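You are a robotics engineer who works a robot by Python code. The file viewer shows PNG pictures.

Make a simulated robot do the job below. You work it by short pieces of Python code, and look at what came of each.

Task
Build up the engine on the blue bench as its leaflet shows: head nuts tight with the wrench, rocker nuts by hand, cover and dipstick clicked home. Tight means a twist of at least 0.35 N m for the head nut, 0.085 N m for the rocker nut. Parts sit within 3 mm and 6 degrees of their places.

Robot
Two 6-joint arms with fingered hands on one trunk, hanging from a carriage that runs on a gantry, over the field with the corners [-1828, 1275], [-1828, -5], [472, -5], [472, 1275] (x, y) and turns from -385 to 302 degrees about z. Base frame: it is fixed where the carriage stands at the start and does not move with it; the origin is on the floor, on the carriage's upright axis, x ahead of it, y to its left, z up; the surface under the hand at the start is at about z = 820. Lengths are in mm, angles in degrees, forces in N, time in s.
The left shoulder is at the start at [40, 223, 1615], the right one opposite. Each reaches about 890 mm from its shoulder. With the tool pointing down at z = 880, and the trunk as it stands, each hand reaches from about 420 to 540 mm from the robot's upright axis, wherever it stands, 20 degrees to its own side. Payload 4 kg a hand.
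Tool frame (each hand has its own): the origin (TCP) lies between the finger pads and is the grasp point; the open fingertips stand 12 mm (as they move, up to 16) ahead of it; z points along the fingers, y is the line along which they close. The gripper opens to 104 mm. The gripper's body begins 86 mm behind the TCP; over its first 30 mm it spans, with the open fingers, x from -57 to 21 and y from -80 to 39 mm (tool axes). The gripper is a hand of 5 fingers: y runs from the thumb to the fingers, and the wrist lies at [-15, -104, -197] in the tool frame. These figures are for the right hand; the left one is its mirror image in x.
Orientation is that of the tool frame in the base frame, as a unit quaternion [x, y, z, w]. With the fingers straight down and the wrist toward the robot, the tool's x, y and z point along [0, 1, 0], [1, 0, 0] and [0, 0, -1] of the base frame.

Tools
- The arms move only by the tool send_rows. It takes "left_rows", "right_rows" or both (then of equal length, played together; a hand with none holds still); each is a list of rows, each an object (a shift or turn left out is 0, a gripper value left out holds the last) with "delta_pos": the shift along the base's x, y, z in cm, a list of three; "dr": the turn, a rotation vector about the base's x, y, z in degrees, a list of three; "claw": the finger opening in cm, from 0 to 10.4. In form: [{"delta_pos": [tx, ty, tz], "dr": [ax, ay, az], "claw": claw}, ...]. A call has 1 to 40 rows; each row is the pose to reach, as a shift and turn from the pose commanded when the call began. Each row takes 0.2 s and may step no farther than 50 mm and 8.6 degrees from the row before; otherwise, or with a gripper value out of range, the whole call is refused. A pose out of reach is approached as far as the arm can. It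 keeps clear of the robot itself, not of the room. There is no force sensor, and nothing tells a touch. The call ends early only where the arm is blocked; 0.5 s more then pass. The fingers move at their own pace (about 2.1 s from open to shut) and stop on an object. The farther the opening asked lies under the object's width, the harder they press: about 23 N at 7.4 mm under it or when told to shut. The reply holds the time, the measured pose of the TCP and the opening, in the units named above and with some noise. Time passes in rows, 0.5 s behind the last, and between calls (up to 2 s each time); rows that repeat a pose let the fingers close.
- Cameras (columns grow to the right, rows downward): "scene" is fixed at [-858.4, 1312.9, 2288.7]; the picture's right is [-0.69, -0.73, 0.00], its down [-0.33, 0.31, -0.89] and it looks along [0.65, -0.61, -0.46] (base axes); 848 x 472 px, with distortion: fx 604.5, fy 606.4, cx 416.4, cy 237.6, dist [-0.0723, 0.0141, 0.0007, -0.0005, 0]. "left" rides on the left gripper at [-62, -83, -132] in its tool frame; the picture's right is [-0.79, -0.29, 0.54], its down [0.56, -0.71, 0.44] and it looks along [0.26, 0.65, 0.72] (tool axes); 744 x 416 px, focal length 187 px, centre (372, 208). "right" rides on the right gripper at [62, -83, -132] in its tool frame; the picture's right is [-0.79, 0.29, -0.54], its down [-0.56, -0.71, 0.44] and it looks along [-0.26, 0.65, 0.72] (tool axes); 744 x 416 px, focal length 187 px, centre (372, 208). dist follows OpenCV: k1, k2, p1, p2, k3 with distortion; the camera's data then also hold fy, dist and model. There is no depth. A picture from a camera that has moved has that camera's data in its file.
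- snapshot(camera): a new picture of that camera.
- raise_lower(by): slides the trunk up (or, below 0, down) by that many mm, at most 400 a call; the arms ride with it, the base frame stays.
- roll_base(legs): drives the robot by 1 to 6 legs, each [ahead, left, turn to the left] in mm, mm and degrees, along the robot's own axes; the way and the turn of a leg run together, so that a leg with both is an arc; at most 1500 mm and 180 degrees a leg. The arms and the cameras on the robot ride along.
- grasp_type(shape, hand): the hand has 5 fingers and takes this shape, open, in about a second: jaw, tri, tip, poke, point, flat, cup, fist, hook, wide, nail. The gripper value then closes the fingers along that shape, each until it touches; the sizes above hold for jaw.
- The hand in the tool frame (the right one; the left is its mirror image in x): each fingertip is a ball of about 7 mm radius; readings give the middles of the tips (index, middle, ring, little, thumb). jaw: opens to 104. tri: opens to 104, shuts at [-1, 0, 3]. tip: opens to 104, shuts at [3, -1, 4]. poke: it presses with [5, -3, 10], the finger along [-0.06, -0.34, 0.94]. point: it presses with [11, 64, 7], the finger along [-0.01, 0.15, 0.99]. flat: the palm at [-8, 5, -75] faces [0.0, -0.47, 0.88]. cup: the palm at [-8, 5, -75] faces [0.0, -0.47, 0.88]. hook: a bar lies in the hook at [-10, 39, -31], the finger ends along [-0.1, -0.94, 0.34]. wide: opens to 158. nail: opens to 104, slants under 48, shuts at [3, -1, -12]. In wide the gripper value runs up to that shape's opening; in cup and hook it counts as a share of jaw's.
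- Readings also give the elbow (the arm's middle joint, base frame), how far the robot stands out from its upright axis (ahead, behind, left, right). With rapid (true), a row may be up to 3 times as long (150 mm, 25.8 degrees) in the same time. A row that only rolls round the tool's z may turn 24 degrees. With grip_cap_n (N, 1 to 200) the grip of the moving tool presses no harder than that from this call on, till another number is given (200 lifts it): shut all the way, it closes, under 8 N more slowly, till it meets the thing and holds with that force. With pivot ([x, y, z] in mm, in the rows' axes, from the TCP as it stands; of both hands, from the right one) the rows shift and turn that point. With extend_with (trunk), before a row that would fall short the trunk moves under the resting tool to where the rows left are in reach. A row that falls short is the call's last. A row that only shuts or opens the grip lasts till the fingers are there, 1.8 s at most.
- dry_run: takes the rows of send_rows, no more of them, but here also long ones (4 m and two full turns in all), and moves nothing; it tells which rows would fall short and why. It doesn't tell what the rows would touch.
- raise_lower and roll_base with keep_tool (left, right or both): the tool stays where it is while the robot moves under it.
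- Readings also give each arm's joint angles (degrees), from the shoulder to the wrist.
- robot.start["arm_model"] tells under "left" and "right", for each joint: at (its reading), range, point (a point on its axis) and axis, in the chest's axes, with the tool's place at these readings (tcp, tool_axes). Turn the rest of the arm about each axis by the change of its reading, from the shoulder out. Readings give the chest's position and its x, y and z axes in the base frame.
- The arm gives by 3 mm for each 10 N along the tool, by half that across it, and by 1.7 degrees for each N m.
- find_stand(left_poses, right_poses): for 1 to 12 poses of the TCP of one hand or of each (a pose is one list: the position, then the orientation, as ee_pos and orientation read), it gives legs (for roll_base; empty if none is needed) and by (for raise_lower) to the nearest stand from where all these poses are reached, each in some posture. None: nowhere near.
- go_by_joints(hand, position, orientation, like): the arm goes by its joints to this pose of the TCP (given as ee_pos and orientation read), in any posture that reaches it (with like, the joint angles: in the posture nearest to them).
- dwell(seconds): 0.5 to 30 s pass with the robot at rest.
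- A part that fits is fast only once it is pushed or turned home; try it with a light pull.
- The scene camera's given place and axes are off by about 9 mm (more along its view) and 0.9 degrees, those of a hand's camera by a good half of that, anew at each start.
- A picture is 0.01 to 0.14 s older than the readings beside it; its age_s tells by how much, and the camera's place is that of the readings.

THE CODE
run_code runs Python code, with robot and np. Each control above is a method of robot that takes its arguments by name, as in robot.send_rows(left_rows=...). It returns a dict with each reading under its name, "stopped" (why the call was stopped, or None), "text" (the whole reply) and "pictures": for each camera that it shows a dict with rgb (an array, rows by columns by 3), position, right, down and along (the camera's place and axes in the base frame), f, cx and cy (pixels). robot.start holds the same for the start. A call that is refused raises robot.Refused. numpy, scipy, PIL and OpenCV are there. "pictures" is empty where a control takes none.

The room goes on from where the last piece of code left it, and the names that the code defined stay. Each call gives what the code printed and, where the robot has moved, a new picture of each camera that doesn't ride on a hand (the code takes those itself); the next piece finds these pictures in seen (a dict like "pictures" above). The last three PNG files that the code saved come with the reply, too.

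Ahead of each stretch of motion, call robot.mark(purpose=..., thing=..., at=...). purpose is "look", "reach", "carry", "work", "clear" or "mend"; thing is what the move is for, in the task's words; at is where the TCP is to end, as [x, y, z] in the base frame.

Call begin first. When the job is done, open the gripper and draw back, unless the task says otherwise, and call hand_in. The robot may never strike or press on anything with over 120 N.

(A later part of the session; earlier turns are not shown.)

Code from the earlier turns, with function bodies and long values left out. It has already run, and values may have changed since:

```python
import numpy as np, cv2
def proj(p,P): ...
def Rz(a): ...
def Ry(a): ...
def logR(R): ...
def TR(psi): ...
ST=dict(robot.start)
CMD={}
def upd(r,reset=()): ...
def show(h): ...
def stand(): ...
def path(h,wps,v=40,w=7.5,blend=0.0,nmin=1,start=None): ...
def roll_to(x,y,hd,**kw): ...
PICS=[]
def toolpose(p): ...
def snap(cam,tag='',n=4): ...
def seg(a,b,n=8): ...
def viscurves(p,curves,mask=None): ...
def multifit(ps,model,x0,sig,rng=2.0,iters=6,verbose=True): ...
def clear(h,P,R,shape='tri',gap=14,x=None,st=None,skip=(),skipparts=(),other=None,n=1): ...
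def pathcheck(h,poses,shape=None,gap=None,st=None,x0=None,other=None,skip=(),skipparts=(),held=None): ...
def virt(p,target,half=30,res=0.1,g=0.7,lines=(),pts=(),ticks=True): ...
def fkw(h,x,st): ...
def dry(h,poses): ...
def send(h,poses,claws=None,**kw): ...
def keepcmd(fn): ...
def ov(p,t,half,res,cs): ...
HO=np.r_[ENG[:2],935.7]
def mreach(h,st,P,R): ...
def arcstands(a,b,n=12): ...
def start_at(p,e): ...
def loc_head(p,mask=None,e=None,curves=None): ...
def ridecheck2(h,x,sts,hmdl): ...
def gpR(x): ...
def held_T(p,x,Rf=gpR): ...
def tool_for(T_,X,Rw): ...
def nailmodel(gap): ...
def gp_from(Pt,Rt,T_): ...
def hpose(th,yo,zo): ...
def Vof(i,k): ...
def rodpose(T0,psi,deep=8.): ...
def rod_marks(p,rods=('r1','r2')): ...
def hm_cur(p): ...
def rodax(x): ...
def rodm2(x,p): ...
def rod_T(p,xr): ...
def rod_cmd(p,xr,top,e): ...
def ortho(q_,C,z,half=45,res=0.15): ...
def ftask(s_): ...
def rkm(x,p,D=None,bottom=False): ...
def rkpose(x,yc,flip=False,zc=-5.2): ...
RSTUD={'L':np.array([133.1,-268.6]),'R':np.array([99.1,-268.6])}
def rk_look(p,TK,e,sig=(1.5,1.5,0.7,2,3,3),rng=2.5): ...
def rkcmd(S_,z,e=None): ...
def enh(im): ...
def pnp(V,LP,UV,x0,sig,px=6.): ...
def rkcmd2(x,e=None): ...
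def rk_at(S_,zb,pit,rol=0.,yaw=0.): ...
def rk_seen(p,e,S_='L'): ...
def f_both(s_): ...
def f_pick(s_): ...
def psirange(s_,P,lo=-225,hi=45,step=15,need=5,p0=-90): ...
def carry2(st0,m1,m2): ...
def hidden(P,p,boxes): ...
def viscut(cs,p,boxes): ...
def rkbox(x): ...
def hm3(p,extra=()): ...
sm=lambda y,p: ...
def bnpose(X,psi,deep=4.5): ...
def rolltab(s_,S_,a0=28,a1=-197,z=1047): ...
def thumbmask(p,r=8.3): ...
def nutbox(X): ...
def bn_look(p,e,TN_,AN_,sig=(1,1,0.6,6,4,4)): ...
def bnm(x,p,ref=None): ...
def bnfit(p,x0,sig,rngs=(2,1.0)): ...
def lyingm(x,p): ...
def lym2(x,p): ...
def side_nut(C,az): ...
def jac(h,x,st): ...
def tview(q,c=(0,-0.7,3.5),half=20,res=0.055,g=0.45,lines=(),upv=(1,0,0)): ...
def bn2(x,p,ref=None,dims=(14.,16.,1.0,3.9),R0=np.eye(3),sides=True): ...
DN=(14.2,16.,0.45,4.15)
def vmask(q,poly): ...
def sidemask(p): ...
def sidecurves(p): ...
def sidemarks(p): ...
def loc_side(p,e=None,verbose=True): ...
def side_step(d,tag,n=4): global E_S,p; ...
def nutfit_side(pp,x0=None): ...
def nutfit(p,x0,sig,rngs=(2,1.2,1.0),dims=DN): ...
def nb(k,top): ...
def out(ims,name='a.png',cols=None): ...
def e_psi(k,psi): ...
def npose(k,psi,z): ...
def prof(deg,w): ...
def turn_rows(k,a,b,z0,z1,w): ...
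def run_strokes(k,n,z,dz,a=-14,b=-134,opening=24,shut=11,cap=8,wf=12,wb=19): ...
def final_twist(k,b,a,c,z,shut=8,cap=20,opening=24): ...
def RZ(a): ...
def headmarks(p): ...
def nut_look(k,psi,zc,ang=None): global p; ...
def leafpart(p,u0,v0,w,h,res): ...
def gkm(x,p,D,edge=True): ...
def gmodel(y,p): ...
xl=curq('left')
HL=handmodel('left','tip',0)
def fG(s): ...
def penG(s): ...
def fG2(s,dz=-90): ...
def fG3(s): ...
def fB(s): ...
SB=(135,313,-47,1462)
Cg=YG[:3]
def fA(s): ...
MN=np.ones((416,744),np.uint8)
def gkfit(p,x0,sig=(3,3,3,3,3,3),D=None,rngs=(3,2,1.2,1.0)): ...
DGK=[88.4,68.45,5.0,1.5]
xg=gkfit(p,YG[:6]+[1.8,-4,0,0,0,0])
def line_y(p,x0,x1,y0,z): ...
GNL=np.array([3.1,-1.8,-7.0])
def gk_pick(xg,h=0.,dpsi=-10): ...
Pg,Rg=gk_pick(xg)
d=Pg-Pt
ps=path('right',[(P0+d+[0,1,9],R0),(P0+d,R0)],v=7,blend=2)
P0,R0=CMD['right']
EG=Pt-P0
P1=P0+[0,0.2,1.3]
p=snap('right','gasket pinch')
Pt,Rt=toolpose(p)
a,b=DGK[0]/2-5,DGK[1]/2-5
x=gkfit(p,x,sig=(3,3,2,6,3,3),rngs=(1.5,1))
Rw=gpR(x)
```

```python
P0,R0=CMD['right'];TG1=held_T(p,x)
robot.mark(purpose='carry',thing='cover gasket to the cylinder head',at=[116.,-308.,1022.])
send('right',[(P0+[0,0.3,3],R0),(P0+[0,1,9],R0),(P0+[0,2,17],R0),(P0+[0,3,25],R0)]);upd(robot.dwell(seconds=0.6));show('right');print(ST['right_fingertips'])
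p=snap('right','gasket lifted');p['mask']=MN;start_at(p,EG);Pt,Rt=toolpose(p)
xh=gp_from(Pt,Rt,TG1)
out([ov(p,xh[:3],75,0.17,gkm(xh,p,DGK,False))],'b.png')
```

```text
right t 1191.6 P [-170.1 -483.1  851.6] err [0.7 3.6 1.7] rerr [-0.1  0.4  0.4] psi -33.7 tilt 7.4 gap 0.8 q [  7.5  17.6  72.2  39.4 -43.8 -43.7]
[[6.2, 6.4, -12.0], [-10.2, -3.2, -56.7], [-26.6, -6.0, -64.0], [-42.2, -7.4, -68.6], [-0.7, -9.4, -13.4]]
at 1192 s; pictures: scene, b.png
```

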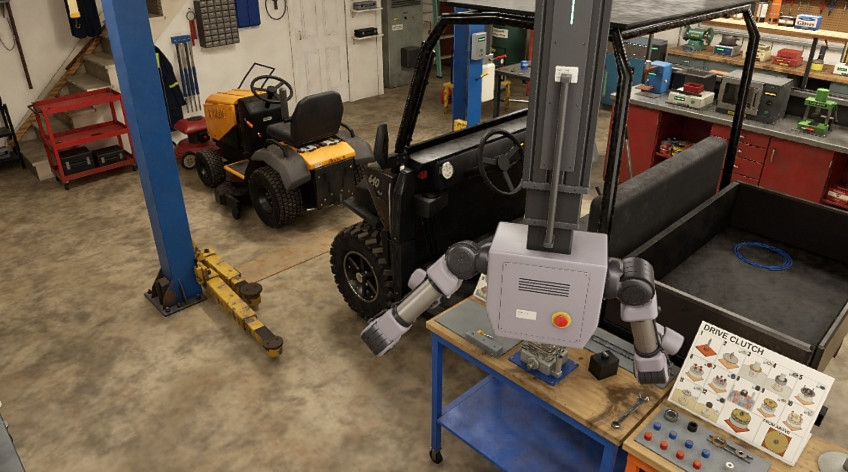

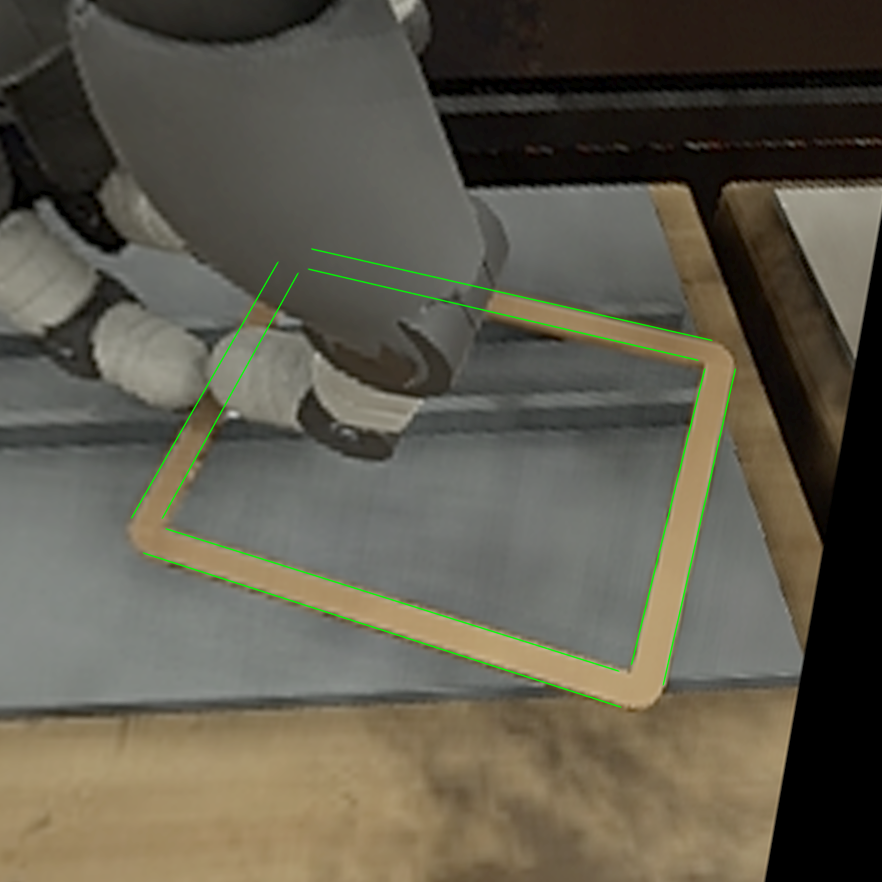

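```python
x=gkfit(p,xh,sig=(2,2,2,3,3,3),rngs=(2,1.2,1));TG1=held_T(p,x);print(TG1)
def gkpts(T_):
    pts=np.vstack([seg((41.7,-31.7,0),(-41.7,-31.7,0),9),seg((41.7,31.7,0),(-41.7,31.7,0),9),seg((41.7,-31.7,0),(41.7,31.7,0),7),seg((-41.7,-31.7,0),(-41.7,31.7,0),7)])
    return np.c_[T_[0]+pts@T_[1].T,np.full(len(pts),2.6)]
P0,R0=CMD['right'];st=stand()
Pe,Re=tool_for(TG1,[-205,-400,1100],Rz(-92))
ps=path('right',[(P0+[0,6,60],Rz(-6)@R0),(Pe,Re)],v=30,w=7,blend=15)
c=pathcheck('right',ps,nailmodel(2),held=gkpts(TG1),skip=('rails','backtray','table'));print(c,Pe,len(ps))
xr=c['x'];hmG=nailmodel(2);hmG=(np.vstack([hmG[0],gkpts(TG1)]),np.r_[hmG[1],['held']*32]);sts=arcstands(st,SB)
rc=ridecheck2('right',xr,sts,hmG);lc=ridecheck2('left',xl,sts,HL);print(rc,lc,fkw('right',xr,sts[-1])[0])
assert c['margin']>5 and c['clear'][0]>15 and rc[0]>35 and lc[0]>60
send('right',ps);show('right')
keepcmd(lambda:roll_to(*SB[:3]));show('right');print(ST['right_fingertips'])
p=snap('right','gasket carried');p['mask']=MN;Pt,Rt=toolpose(p);xh=gp_from(Pt,Rt,TG1)
out([ov(p,xh[:3],100,0.22,gkm(xh,p,DGK,False)+hm3(p))],'b.png')
```

```text
fit [-207.91 -467.26  857.39  -21.67   -9.08   -0.29] sd [0.09 0.13 0.19 0.11 0.33 0.42] med [0.13]
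(array([ -8.5, -42.6,  -7.4]), array([[ 0.2,  1. ,  0. ],
       [ 1. , -0.2,  0. ],
       [ 0. ,  0. , -1. ]]))
{'margin': 22.7, 'clear': (40.5, 'leaf2', 'held', 3), 'jump': 11, 'n': 13, 'x': array([  3.6,  12.1, 117.3, -13.9, -92.3,  44.2])} [-207.1 -443.6 1094. ] 13
(53.4, 'bnR', 'held') (237.5, 'holder', 'indextip') [ 161.6 -286.4 1094. ]
right t 1194.7 P [-205.5 -439.6 1095.3] err [1.6 4.  1.3] rerr [-0.   0.2  0.6] psi -103.8 tilt 2.5 gap 0.2 q [  3.4  11.6 118.1 -14.3 -92.6  43.2]
stand [ 134.2  311.3  -47.2 1465.9]
right t 1196.9 P [ 159.6 -283.7 1095.4] err [0.8 4.5 1.8] rerr [0.1 0.2 0.8] psi -91.6 tilt 2.5 gap 0.1 q [  3.4  11.6 118.  -14.2 -92.5  43.2]
[[5.5, 5.4, -11.3], [-10.2, -3.2, -56.7], [-26.6, -6.0, -64.0], [-42.2, -7.4, -68.6], [1.5, -7.9, -12.1]]
at 1197 s; pictures: scene, b.png
```

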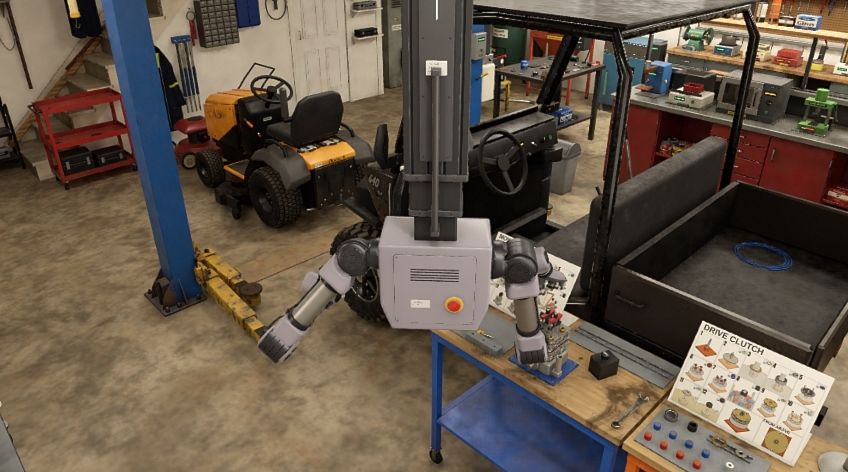

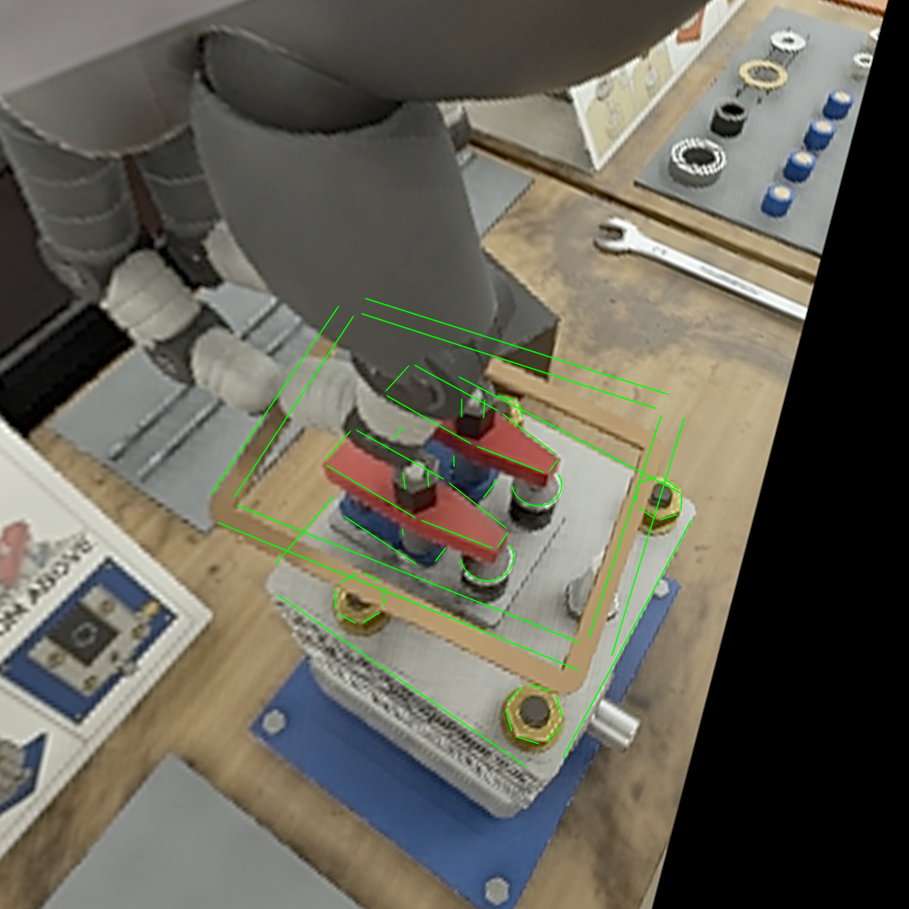

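```python
NBX=[(np.r_[RSTUD[k],1036.],np.array([8.5,8.5,8.5]),np.eye(3)) for k in 'LR']
def headmarks(p):
    cs=hm3(p)+sidemarks(p)[2:4]+sidemarks(p)[5:]
    return viscut(cs,p,NBX)+bn2(np.r_[RSTUD['R'],1035.9,19.8,0,0],p,None,DN)+bn2(np.r_[RSTUD['L'],1035.9,7.3,0,0],p,None,DN)
virt(p,xh[:3],100,0.22);a,b=DGK[0]/2-5,DGK[1]/2-5
x=pnp(p['V'],[(a,b,0),(-a,b,0),(-a,-b,0)],[(238,509),(563,668),(645,448)],xh,[5,5,5,10,20,20],px=1.5)
# keep the bar at the nails as a soft constraint
def gkfit2(p,x0,rngs=(2,1.2,1.0)):
    x=np.array(x0,float)
    for i,r_ in enumerate(rngs): x=multifit([p],lambda y,p:gkm(y,p,DGK,False),x,[2,2,2,3,4,4],rng=r_,verbose=i==len(rngs)-1)
    Pt,Rt=toolpose(p);print('bar centre in tool',Rt.T@(x[:3]+gpR(x)@[41.7,1.5,-0.8]-Pt));return x
x=gkfit2(p,x)
out([ov(p,xh[:3],100,0.22,gkm(x,p,DGK,False))],'b.png');print(ST['t'])
```

```text
pnp [ 151.8 -241.4 1090.6  -80.9   -3.5   -9.8] sd [0.3 0.5 0.9 0.5 2.6 4. ] res 0.28857281616751607
fit [ 152.66 -241.35 1092.58  -80.48   -3.11  -10.58] sd [0.1  0.12 0.18 0.13 0.38 0.73] med [0.15]
bar centre in tool [ 1.7 -2.2 -4. ]
1196.9
at 1197 s; pictures: b.png
```

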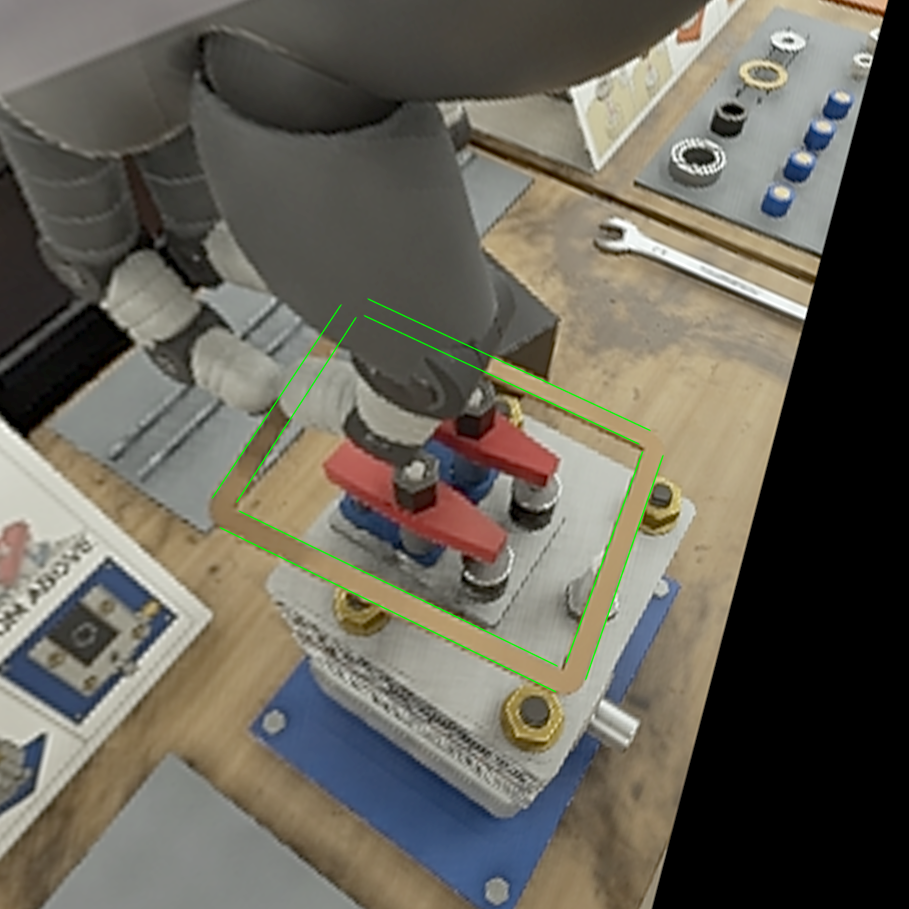

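```python
r=robot.snapshot(camera='right');print(r.get('t'),r['text'][:200])
x1=x;p=snap('right','gasket carried 2');p['mask']=MN
def gkmask(p,x,w=3):
    m=MN.copy();R=gpR(x);c=x[:3]+np.array([(41.7,-31.7,0),(-41.7,-31.7,0),(-41.7,31.7,0),(41.7,31.7,0)])@R.T
    for i in range(4):
        for P_ in seg(c[i],c[(i+1)%4],60):
            uv=proj(p,P_)[0];z=(P_-p['position'])@p['along'];cv2.circle(m,(int(uv[0]*16),int(uv[1]*16)),int(16*(1.5+w*p['f']/z)),0,-1,cv2.LINE_8,4)
    return m
def gk_look(p,T_,e=None):
    if e is not None: start_at(p,e)
    p['mask']=MN;x=gkfit2(p,gp_from(*toolpose(p),T_),rngs=(5,3,2,1.2,1));T2=held_T(p,x)
    loc_head(p,mask=gkmask(p,x),curves=headmarks(p));Pt,Rt=loc_head(p,mask=gkmask(p,x),curves=headmarks(p))
    x=gp_from(Pt,Rt,T2);print('gasket',x);return x,T2,Pt,Rt
TG2=held_T(PICS[p['id']-1],x1)
x,TG3,Pt,Rt=gk_look(p,TG2)
out([ov(p,x[:3],100,0.22,gkm(x,p,DGK,False)+viscurves(p,headmarks(p),gkmask(p,x)))],'b.png')
```

```text
None taken
fit [ 152.69 -241.36 1092.62  -80.49   -2.99  -10.38] sd [0.1  0.12 0.18 0.13 0.38 0.72] med [0.18]
bar centre in tool [ 1.7 -2.1 -3.9]
fit [-0.01 -0.16 -0.22  0.03  0.02  0.03] sd [0.29 0.34 0.28 0.08 0.07 0.06] n 248 / 326 med 0.23
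tool by camera [ 159.2 -284.2 1095.7] minus reading [-0.4 -0.5  0.3] minus cmd [0.4 4.  2.1]
fit [ 0.08 -0.08  0.05 -0.    0.   -0.  ] sd [0.29 0.34 0.28 0.08 0.07 0.06] n 252 / 324 med 0.23
tool by camera [ 159.3 -284.2 1095.8] minus reading [-0.3 -0.5  0.4] minus cmd [0.5 4.  2.2]
gasket [ 152.1 -241.8 1093.1  -80.3   -3.1  -10.2]
at 1197 s; pictures: b.png
```

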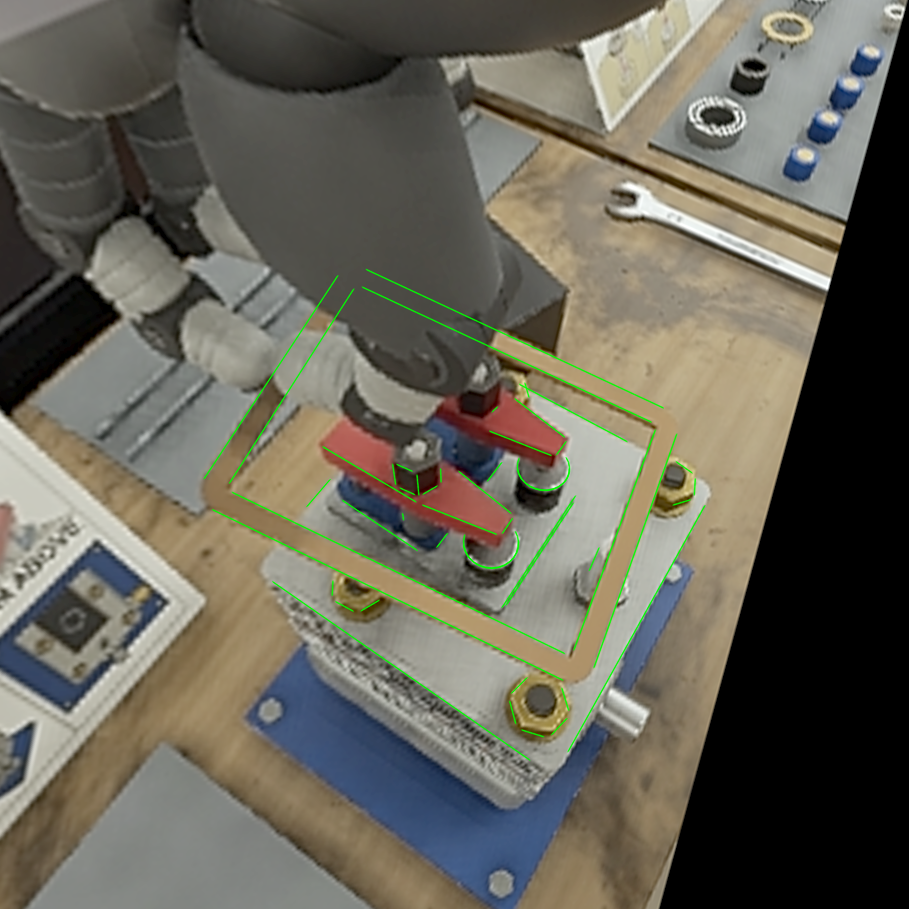

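```python
pe=[q for q in PICS if q['tag'] in('bnR end1','bnR end','bnR hover','blk2 over stud')]
def platm(y,p):
    w,yf,yb,z,dx=y;c=p['position']-HO;cs=[]
    s=np.sign(c[0])
    if abs(c[0])>45:
        for z_ in (z,44): cs.append(seg(HO+[dx+s*w,yf-3,z_],HO+[dx+s*w,yb+3,z_],24))
    if c[1]>yf+20:
        for z_ in (z,44): cs.append(seg(HO+[dx-w+3,yf,z_],HO+[dx+w-3,yf,z_],20))
    return [(c_,0) for c_ in cs]
box=lambda w,yf,yb,z:np.array([(w,yf,z),(w,yb,z),(-w,yb,z),(-w,yf,z),(w,yf,z)])+HO
ims=[virt(q,HO+[0,-29,50],half=52,res=0.15,g=0.8,lines=[box(28,8.5,-66,50),(box(28,8.5,-66,44),(255,0,0))]) for q in (pe[0],pe[1],pe[-2],p)]
out(ims,cols=2);print([q['tag'] for q in pe])
```

```text
['bnR hover', 'bnR end1', 'bnR end', 'bnR end', 'bnR end', 'bnR end', 'blk2 over stud']
at 1197 s; pictures: a.png
```

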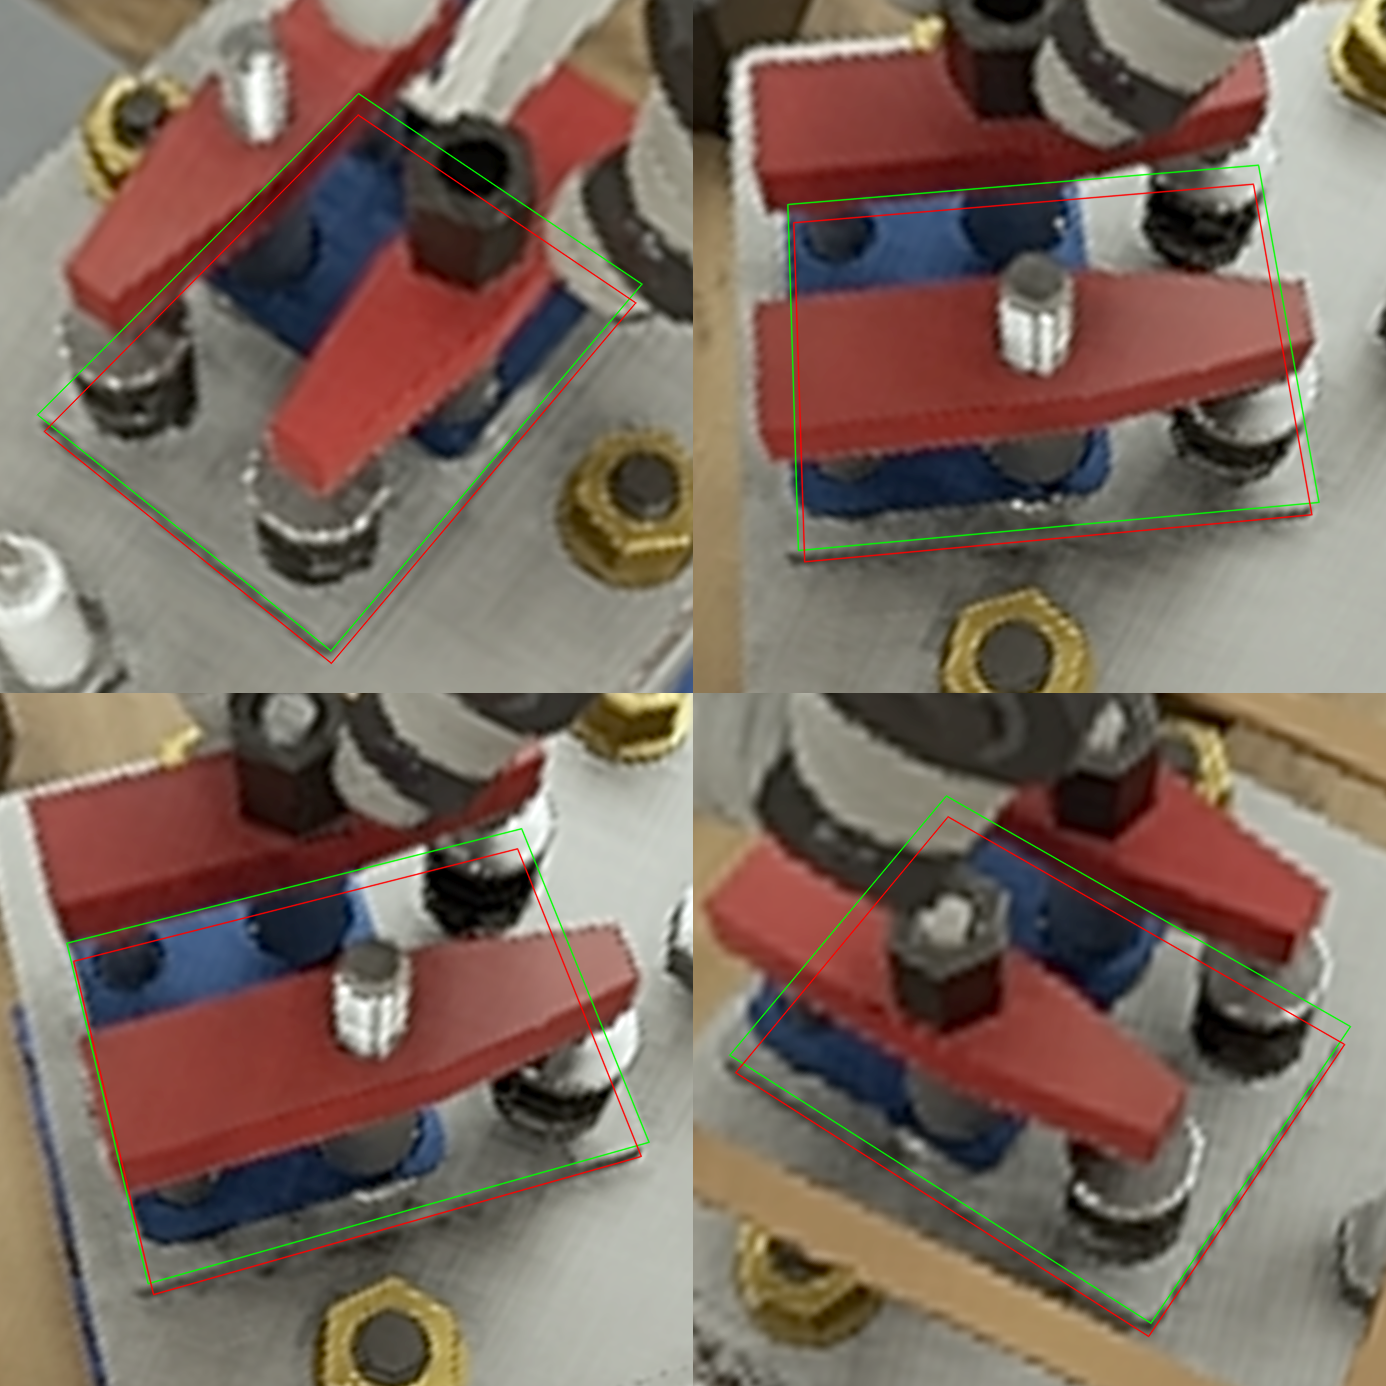

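```python
def gk_target(T_,zbar,th=10.,dx=0.,dy=0.):
    Rw=Rz(-90)@Ry(th);X=np.array([116.1+dx,-308.6+dy,zbar])-Rw@[41.7,0,0];return tool_for(T_,X,Rw)
def to_cmd(Pd,Rd,Pt,Rt):
    P0,R0=CMD['right'];return P0+(Pd-Pt),Rd@Rt.T@R0
Pd,Rd=gk_target(TG3,1046.);Pc,Rc=to_cmd(Pd,Rd,Pt,Rt)
ps=path('right',[(Pc+[0,0,22],Rc),(Pc,Rc)],v=16,w=5,blend=5)
off=Pt-CMD['right'][0]
c=pathcheck('right',[(a+off,b) for a,b in ps],nailmodel(2),held=gkpts(TG3));print(c,len(ps),dry('right',ps))
for z in (1030,1026,1022):
    P,R=gk_target(TG3,z);print(z,clear('right',P,R,nailmodel(2),n=3),mreach('right',stand(),P,R))
```

```text
{'margin': 11.8, 'clear': (8.2, 'bnR', 'held', 7), 'jump': 6, 'n': 8, 'x': array([   7. ,   26.7,  104.5,   12.5, -100.4,   58.9])} 8 (True, 'every row is in reach')
1030 [(6.4, 'rockL', 'thumbtip'), (6.8, 'rockR', 'thumbtip'), (10.8, 'bnL', 'thumb')] (np.float64(17.142925370832785), array([  6.5,  25.8, 102.4,  11.7, -97.9,  57.3]))
1026 [(3.6, 'rockL', 'thumbtip'), (4.1, 'rockR', 'thumbtip'), (8.2, 'bnL', 'thumb')] (np.float64(17.78258759067147), array([  6.4,  25.5, 101.9,  11.4, -97.2,  57.2]))
1022 [(1.6, 'rockL', 'thumbtip'), (2.2, 'rockR', 'thumbtip'), (6.2, 'bnL', 'thumb')] (np.float64(18.424147628765624), array([  6.3,  25.3, 101.3,  11.1, -96.6,  57.1]))
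at 1197 s; pictures: scene
```

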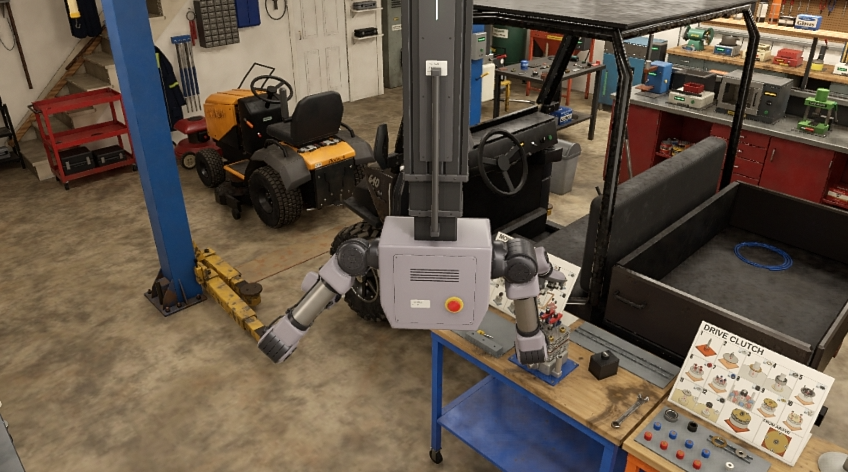

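```python
send('right',ps);upd(robot.dwell(seconds=0.5));show('right');print(ST['right_fingertips'])
p=snap('right','gasket over rockers');x,TG4,Pt,Rt=gk_look(p,TG3,e=off)
print('near bar',x[:3]+gpR(x)@[41.7,0,0],'far bar',x[:3]+gpR(x)@[-41.7,0,0])
out([ov(p,x[:3]-[0,0,20],85,0.18,gkm(x,p,DGK,False)+viscurves(p,headmarks(p),gkmask(p,x)))],'b.png')
```

```text
right t 1200.1 P [ 115.2 -308.6 1039.3] err [-0.2  4.2  0.7] rerr [0.1 0.1 0.8] psi -102.3 tilt 19.1 gap 0.4 q [   7.    26.9  104.3   12.8 -100.1   58.2]
[[5.6, 4.9, -11.7], [-10.2, -3.2, -56.7], [-26.6, -6.0, -64.0], [-42.2, -7.4, -68.6], [0.6, -9.5, -13.0]]
fit [ 118.59 -268.95 1059.05  -95.16    7.03   21.4 ] sd [0.14 0.12 0.26 0.2  0.3  0.44] med [0.18]
bar centre in tool [ 2.4 -2.5 -1.8]
fit [-0.17 -0.07 -0.03  0.02 -0.01 -0.01] sd [0.24 0.21 0.21 0.06 0.07 0.06] n 210 / 312 med 0.23
tool by camera [ 115.4 -310.2 1040.5] minus reading [ 0.2 -1.6  1.2] minus cmd [0.  2.7 1.9]
fit [-0.22 -0.12 -0.12  0.02 -0.03 -0.06] sd [0.24 0.21 0.2  0.06 0.07 0.06] n 220 / 314 med 0.27
tool by camera [ 115.6 -310.2 1040.8] minus reading [ 0.4 -1.6  1.5] minus cmd [0.2 2.6 2.1]
gasket [ 118.1 -270.4 1059.1  -94.8    7.    21.5]
near bar [ 116.7 -309.2 1043.9] far bar [ 119.5 -231.6 1074.3]
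at 1200 s; pictures: scene, b.png
```

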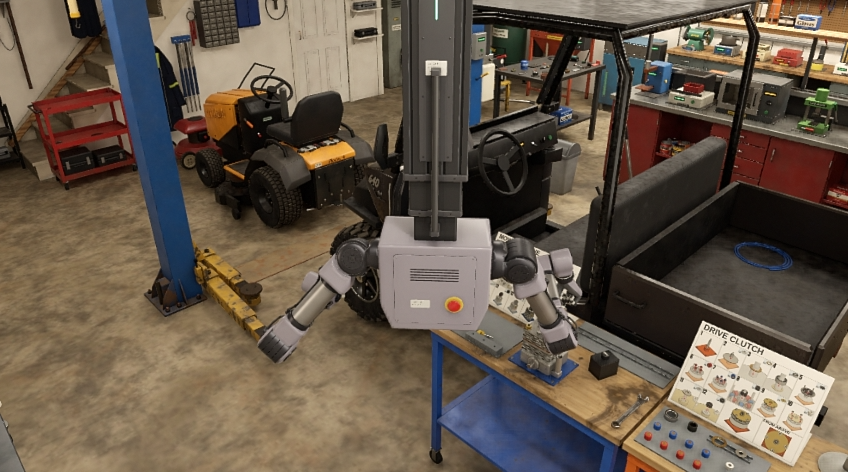

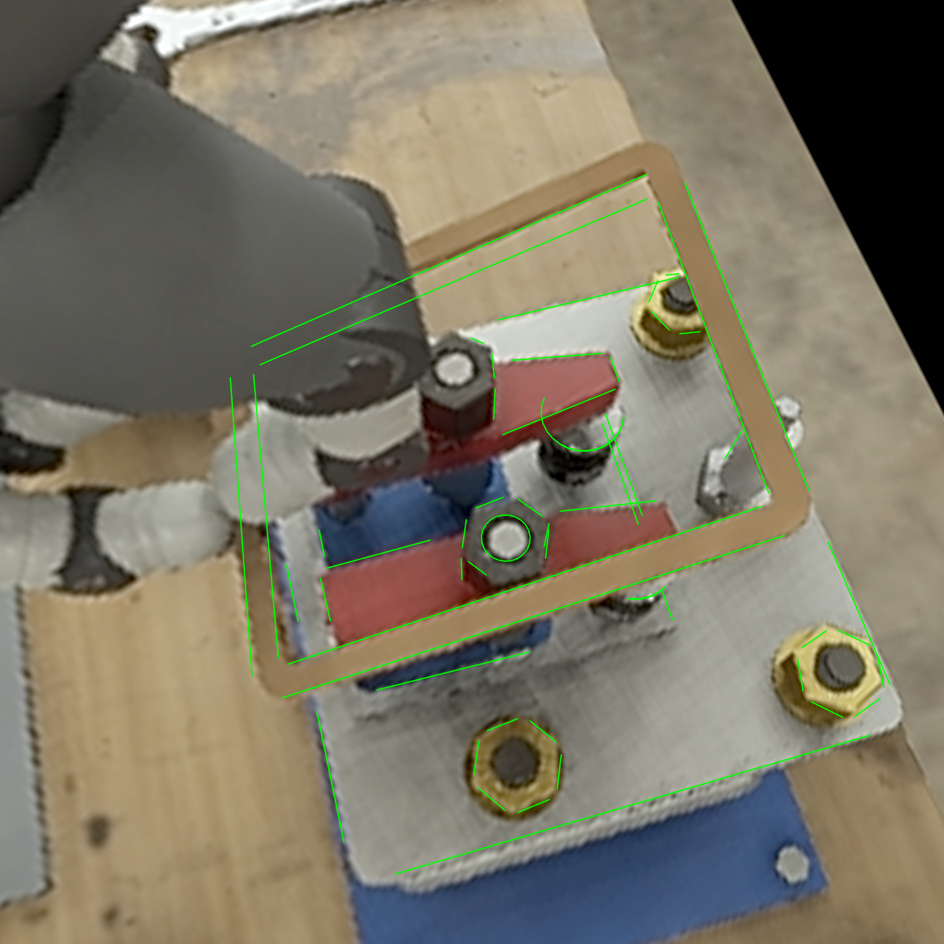

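```python
virt(p,x[:3]-[0,0,20],85,0.18);a,b=DGK[0]/2-5,DGK[1]/2-5
x=pnp(p['V'],[(a,b,0),(-a,b,0),(-a,-b,0)],[(282,665),(771,503),(647,176)],gp_from(Pt,Rt,TG1),[5,5,5,10,20,20],px=1.5)
x=gkfit2(p,x,rngs=(1.5,1,1));TG4=held_T(p,x);print(TG4,TG1)
print('near bar',x[:3]+gpR(x)@[41.7,0,0],'far bar',x[:3]+gpR(x)@[-41.7,0,0],'normal',gpR(x)[:,2])
out([ov(p,x[:3]-[0,0,20],85,0.18,gkm(x,p,DGK,False))],'b.png')
```

```text
pnp [ 117.3 -271.  1060.5  -92.3    1.    20.7] sd [0.3 0.2 0.4 0.7 1.1 1.4] res 0.02512492272194322
fit [ 117.5  -271.12 1060.8   -91.83    0.62   20.33] sd [0.13 0.11 0.22 0.24 0.38 0.57] med [0.2]
bar centre in tool [ 2.3 -2.3 -4.3]
(array([ -6.2, -43.1,  -6.2]), array([[ 0.2,  1. ,  0.1],
       [ 1. , -0.2,  0. ],
       [ 0. ,  0.1, -1. ]])) (array([ -8.5, -42.6,  -7.4]), array([[ 0.2,  1. ,  0. ],
       [ 1. , -0.2,  0. ],
       [ 0. ,  0. , -1. ]]))
near bar [ 116.4 -310.2 1046.3] far bar [ 118.6 -232.  1075.3] normal [-0.  -0.3  0.9]
at 1200 s; pictures: b.png
```

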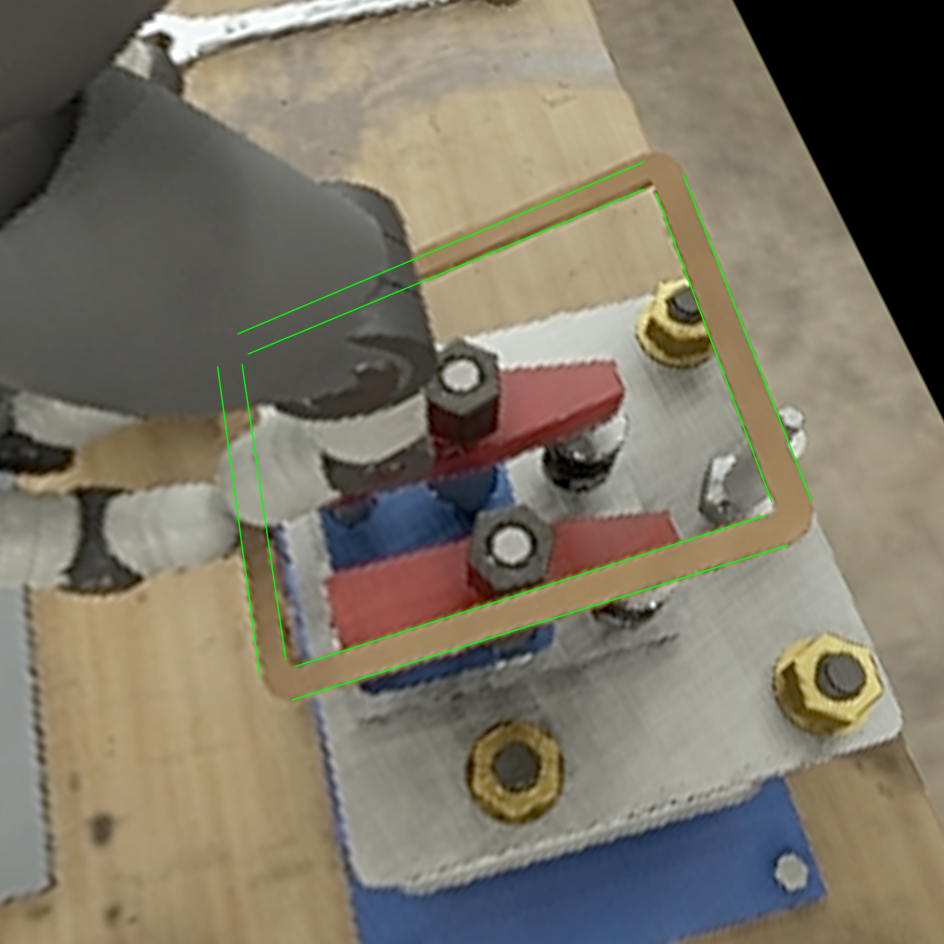

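```python
for z in (1032,1029,1026):
    P,R=gk_target(TG4,z,th=11);print(z,clear('right',P,R,nailmodel(2),n=3),clear('right',P,R,nailmodel(14),n=2))
Pd,Rd=gk_target(TG4,1029.,th=11);Pc,Rc=to_cmd(Pd,Rd,Pt,Rt);off=Pt-CMD['right'][0]
ps=path('right',[(Pc+[0,0,10],Rc),(Pc,Rc)],v=7,w=4,blend=2)
c=pathcheck('right',[(a+off,b) for a,b in ps],nailmodel(2),held=gkpts(TG4));print(c,len(ps))
```

```text
1032 [(6.9, 'rockR', 'thumbtip'), (7.0, 'bnL', 'thumb'), (7.2, 'rockL', 'thumbtip')] [(5.5, 'bnL', 'thumb'), (7.3, 'rockL', 'thumbtip')]
1029 [(4.6, 'rockR', 'thumbtip'), (4.9, 'bnL', 'thumb'), (4.9, 'rockL', 'thumbtip')] [(3.0, 'bnL', 'thumb'), (4.8, 'rockL', 'thumbtip')]
1026 [(2.6, 'rockR', 'thumbtip'), (2.9, 'rockL', 'thumbtip'), (3.1, 'bnL', 'thumb')] [(0.8, 'bnL', 'thumb'), (2.6, 'rockL', 'thumbtip')]
{'margin': 16.2, 'clear': (3.3, 'bnR', 'held', 3), 'jump': 4, 'n': 5, 'x': array([  1.8,  22.9, 106.1,   1.5, -90.7,  57.6])} 5
at 1200 s; pictures: none, as the robot has not moved
```

```python
send('right',ps);upd(robot.dwell(seconds=0.5));show('right');print(ST['right_fingertips'])
p=snap('right','gasket low');start_at(p,off);p['mask']=MN
xh=gp_from(*toolpose(p),TG4)
loc_head(p,mask=gkmask(p,xh,5),curves=headmarks(p));Pt,Rt=loc_head(p,mask=gkmask(p,xh,5),curves=headmarks(p))
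xh=gp_from(Pt,Rt,TG4);print(xh)
out([ov(p,xh[:3]-[0,0,20],85,0.18,gkm(xh,p,DGK,False)+viscurves(p,headmarks(p),gkmask(p,xh)))],'b.png')
```

```text
right t 1202.0 P [ 116.3 -308.5 1023.9] err [1.3 3.6 2.5] rerr [-0.1  0.1  0.9] psi -100.1 tilt 9.8 gap 0.5 q [  1.7  23.  106.2   1.7 -90.3  56.9]
[[5.4, 6.6, -11.8], [-10.2, -3.2, -56.7], [-26.6, -6.0, -64.0], [-42.2, -7.4, -68.6], [0.6, -9.5, -13.0]]
fit [ 0.09 -0.13 -0.12  0.05  0.05  0.02] sd [0.19 0.17 0.15 0.05 0.06 0.04] n 242 / 342 med 0.22
tool by camera [ 115.4 -309.5 1023.9] minus reading [-0.9 -1.   0. ] minus cmd [0.4 2.6 2.5]
fit [ 0.06 -0.08  0.01  0.02  0.01 -0.  ] sd [0.19 0.17 0.16 0.05 0.06 0.04] n 239 / 340 med 0.22
tool by camera [ 115.3 -309.5 1023.8] minus reading [-1.  -1.  -0.1] minus cmd [0.3 2.6 2.4]
[ 116.4 -267.6 1037.1  -90.3    0.    10.9]
at 1202 s; pictures: scene, b.png
```

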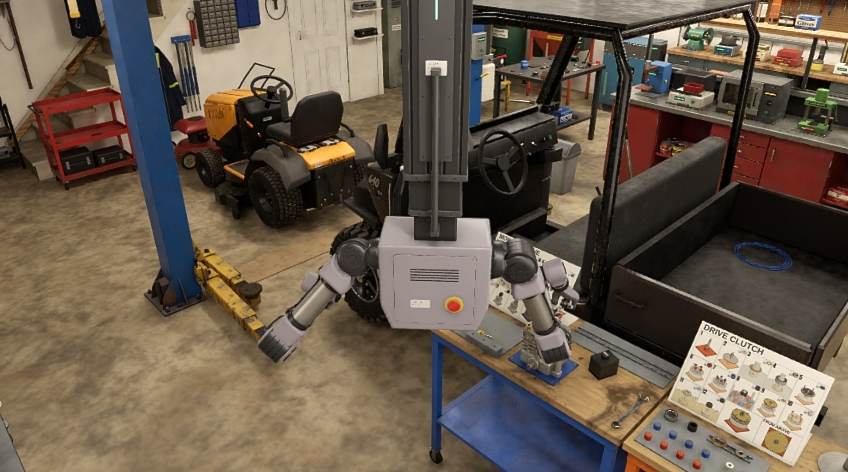

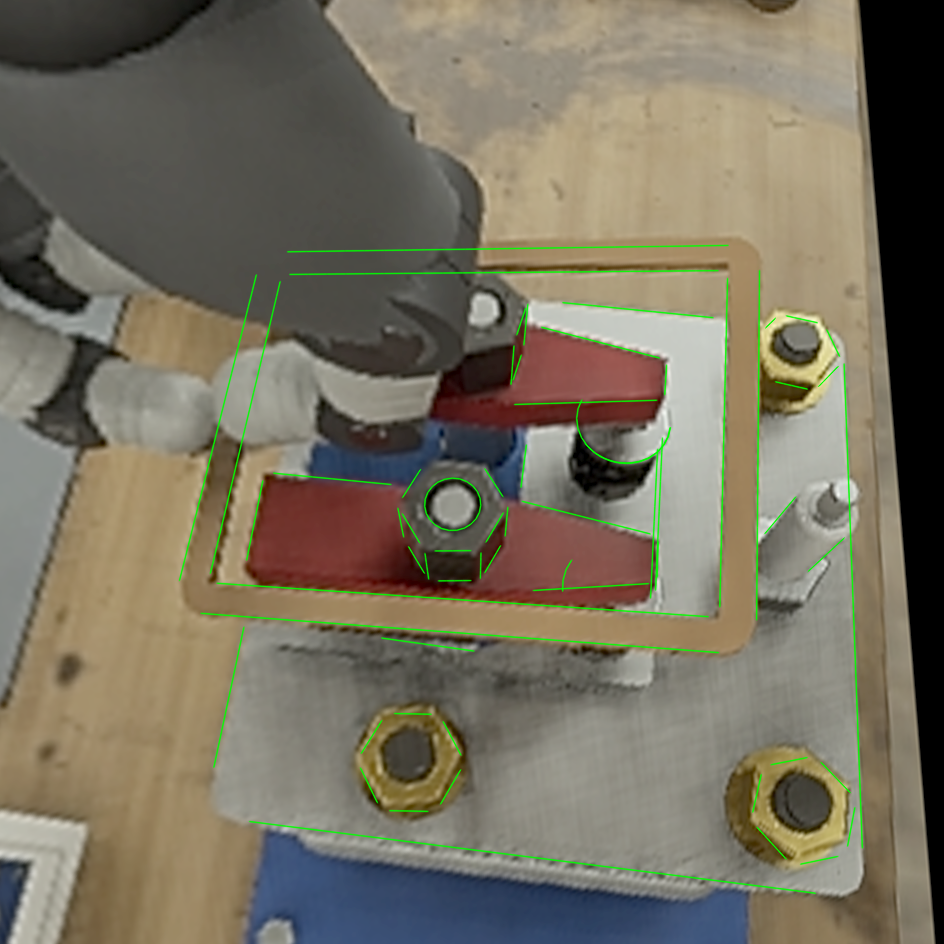

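```python
x=gkfit2(p,xh,rngs=(1.6,1,1));TG5=held_T(p,x);Rw=gpR(x)
print('near bar',x[:3]+Rw@[41.7,0,0],'far bar',x[:3]+Rw@[-41.7,0,0],'normal',Rw[:,2])
Pd,Rd=gk_target(TG5,(x[:3]+Rw@[41.7,0,0])[2],th=x[5]);print(Pd-Pt,np.degrees(logR(Rd@Rt.T)))
out([ov(p,xh[:3]-[0,0,20],85,0.18,gkm(x,p,DGK,False))],'b.png')
```

```text
fit [ 116.69 -267.77 1037.53  -90.43   -0.01   11.64] sd [0.13 0.08 0.24 0.18 0.43 0.56] med [0.21]
bar centre in tool [ 2.5 -2.3 -4.2]
near bar [ 116.4 -308.6 1029.1] far bar [ 117.  -226.9 1045.9] normal [-0.  -0.2  1. ]
[-0.3  0.  -0. ] [-0.  -0.   0.4]
at 1202 s; pictures: b.png
```

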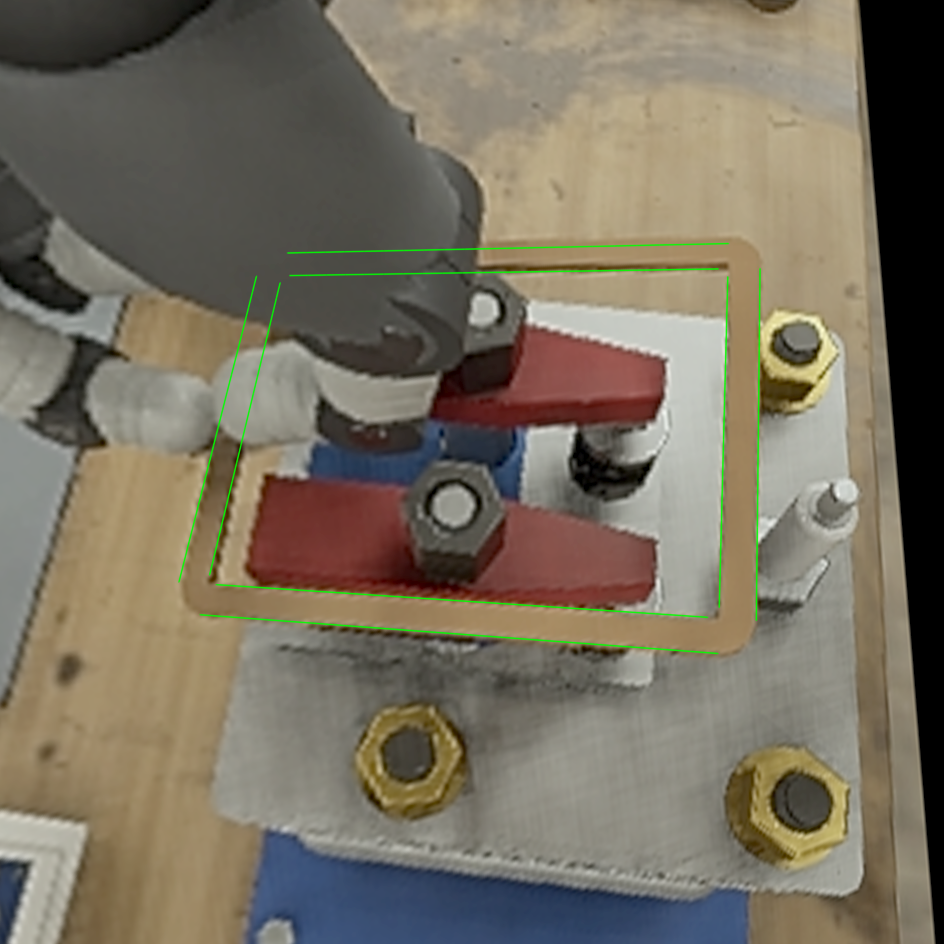

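```python
P0,R0=CMD['right'];P1=P0+[-0.2,0,0];R1=Rz(0.3)@R0
robot.mark(purpose='clear',thing='cover gasket: let it down over the rockers',at=[115.,-310.,1024.])
send('right',[(P1,R1)]*3,[0,0,14]);upd(robot.dwell(seconds=0.5));show('right');print(ST['right_fingertips'])
p=snap('right','gasket released');start_at(p,off);Pt,Rt=loc_head(p,mask=MN,curves=headmarks(p))
XGS=np.array([116.1,-267.2,981.3,-90,0,0])
out([virt(p,XGS[:3]+[0,0,10],70,0.15),ov(p,XGS[:3]+[0,0,10],70,0.15,gkm(XGS,p,DGK,False))],'b.png')
```

```text
right t 1204.2 P [ 114.4 -307.1 1024.1] err [-0.4  5.   2.7] rerr [-0.1  0.1  0.6] psi -100.1 tilt 9.8 gap 14.0 q [  1.5  23.1 106.4   1.7 -90.3  57. ]
[[6.6, 12.6, -12.3], [-9.9, -3.9, -47.5], [-25.8, -6.8, -55.0], [-42.1, -10.3, -62.7], [1.1, -15.0, -12.6]]
fit [ 0.15  0.02  0.05 -0.02  0.05 -0.01] sd [0.17 0.16 0.16 0.05 0.05 0.04] n 316 / 449 med 0.23
tool by camera [ 114.6 -308.8 1024.2] minus reading [ 0.2 -1.7  0.1] minus cmd [-0.2  3.3  2.8]
at 1204 s; pictures: scene, b.png
```

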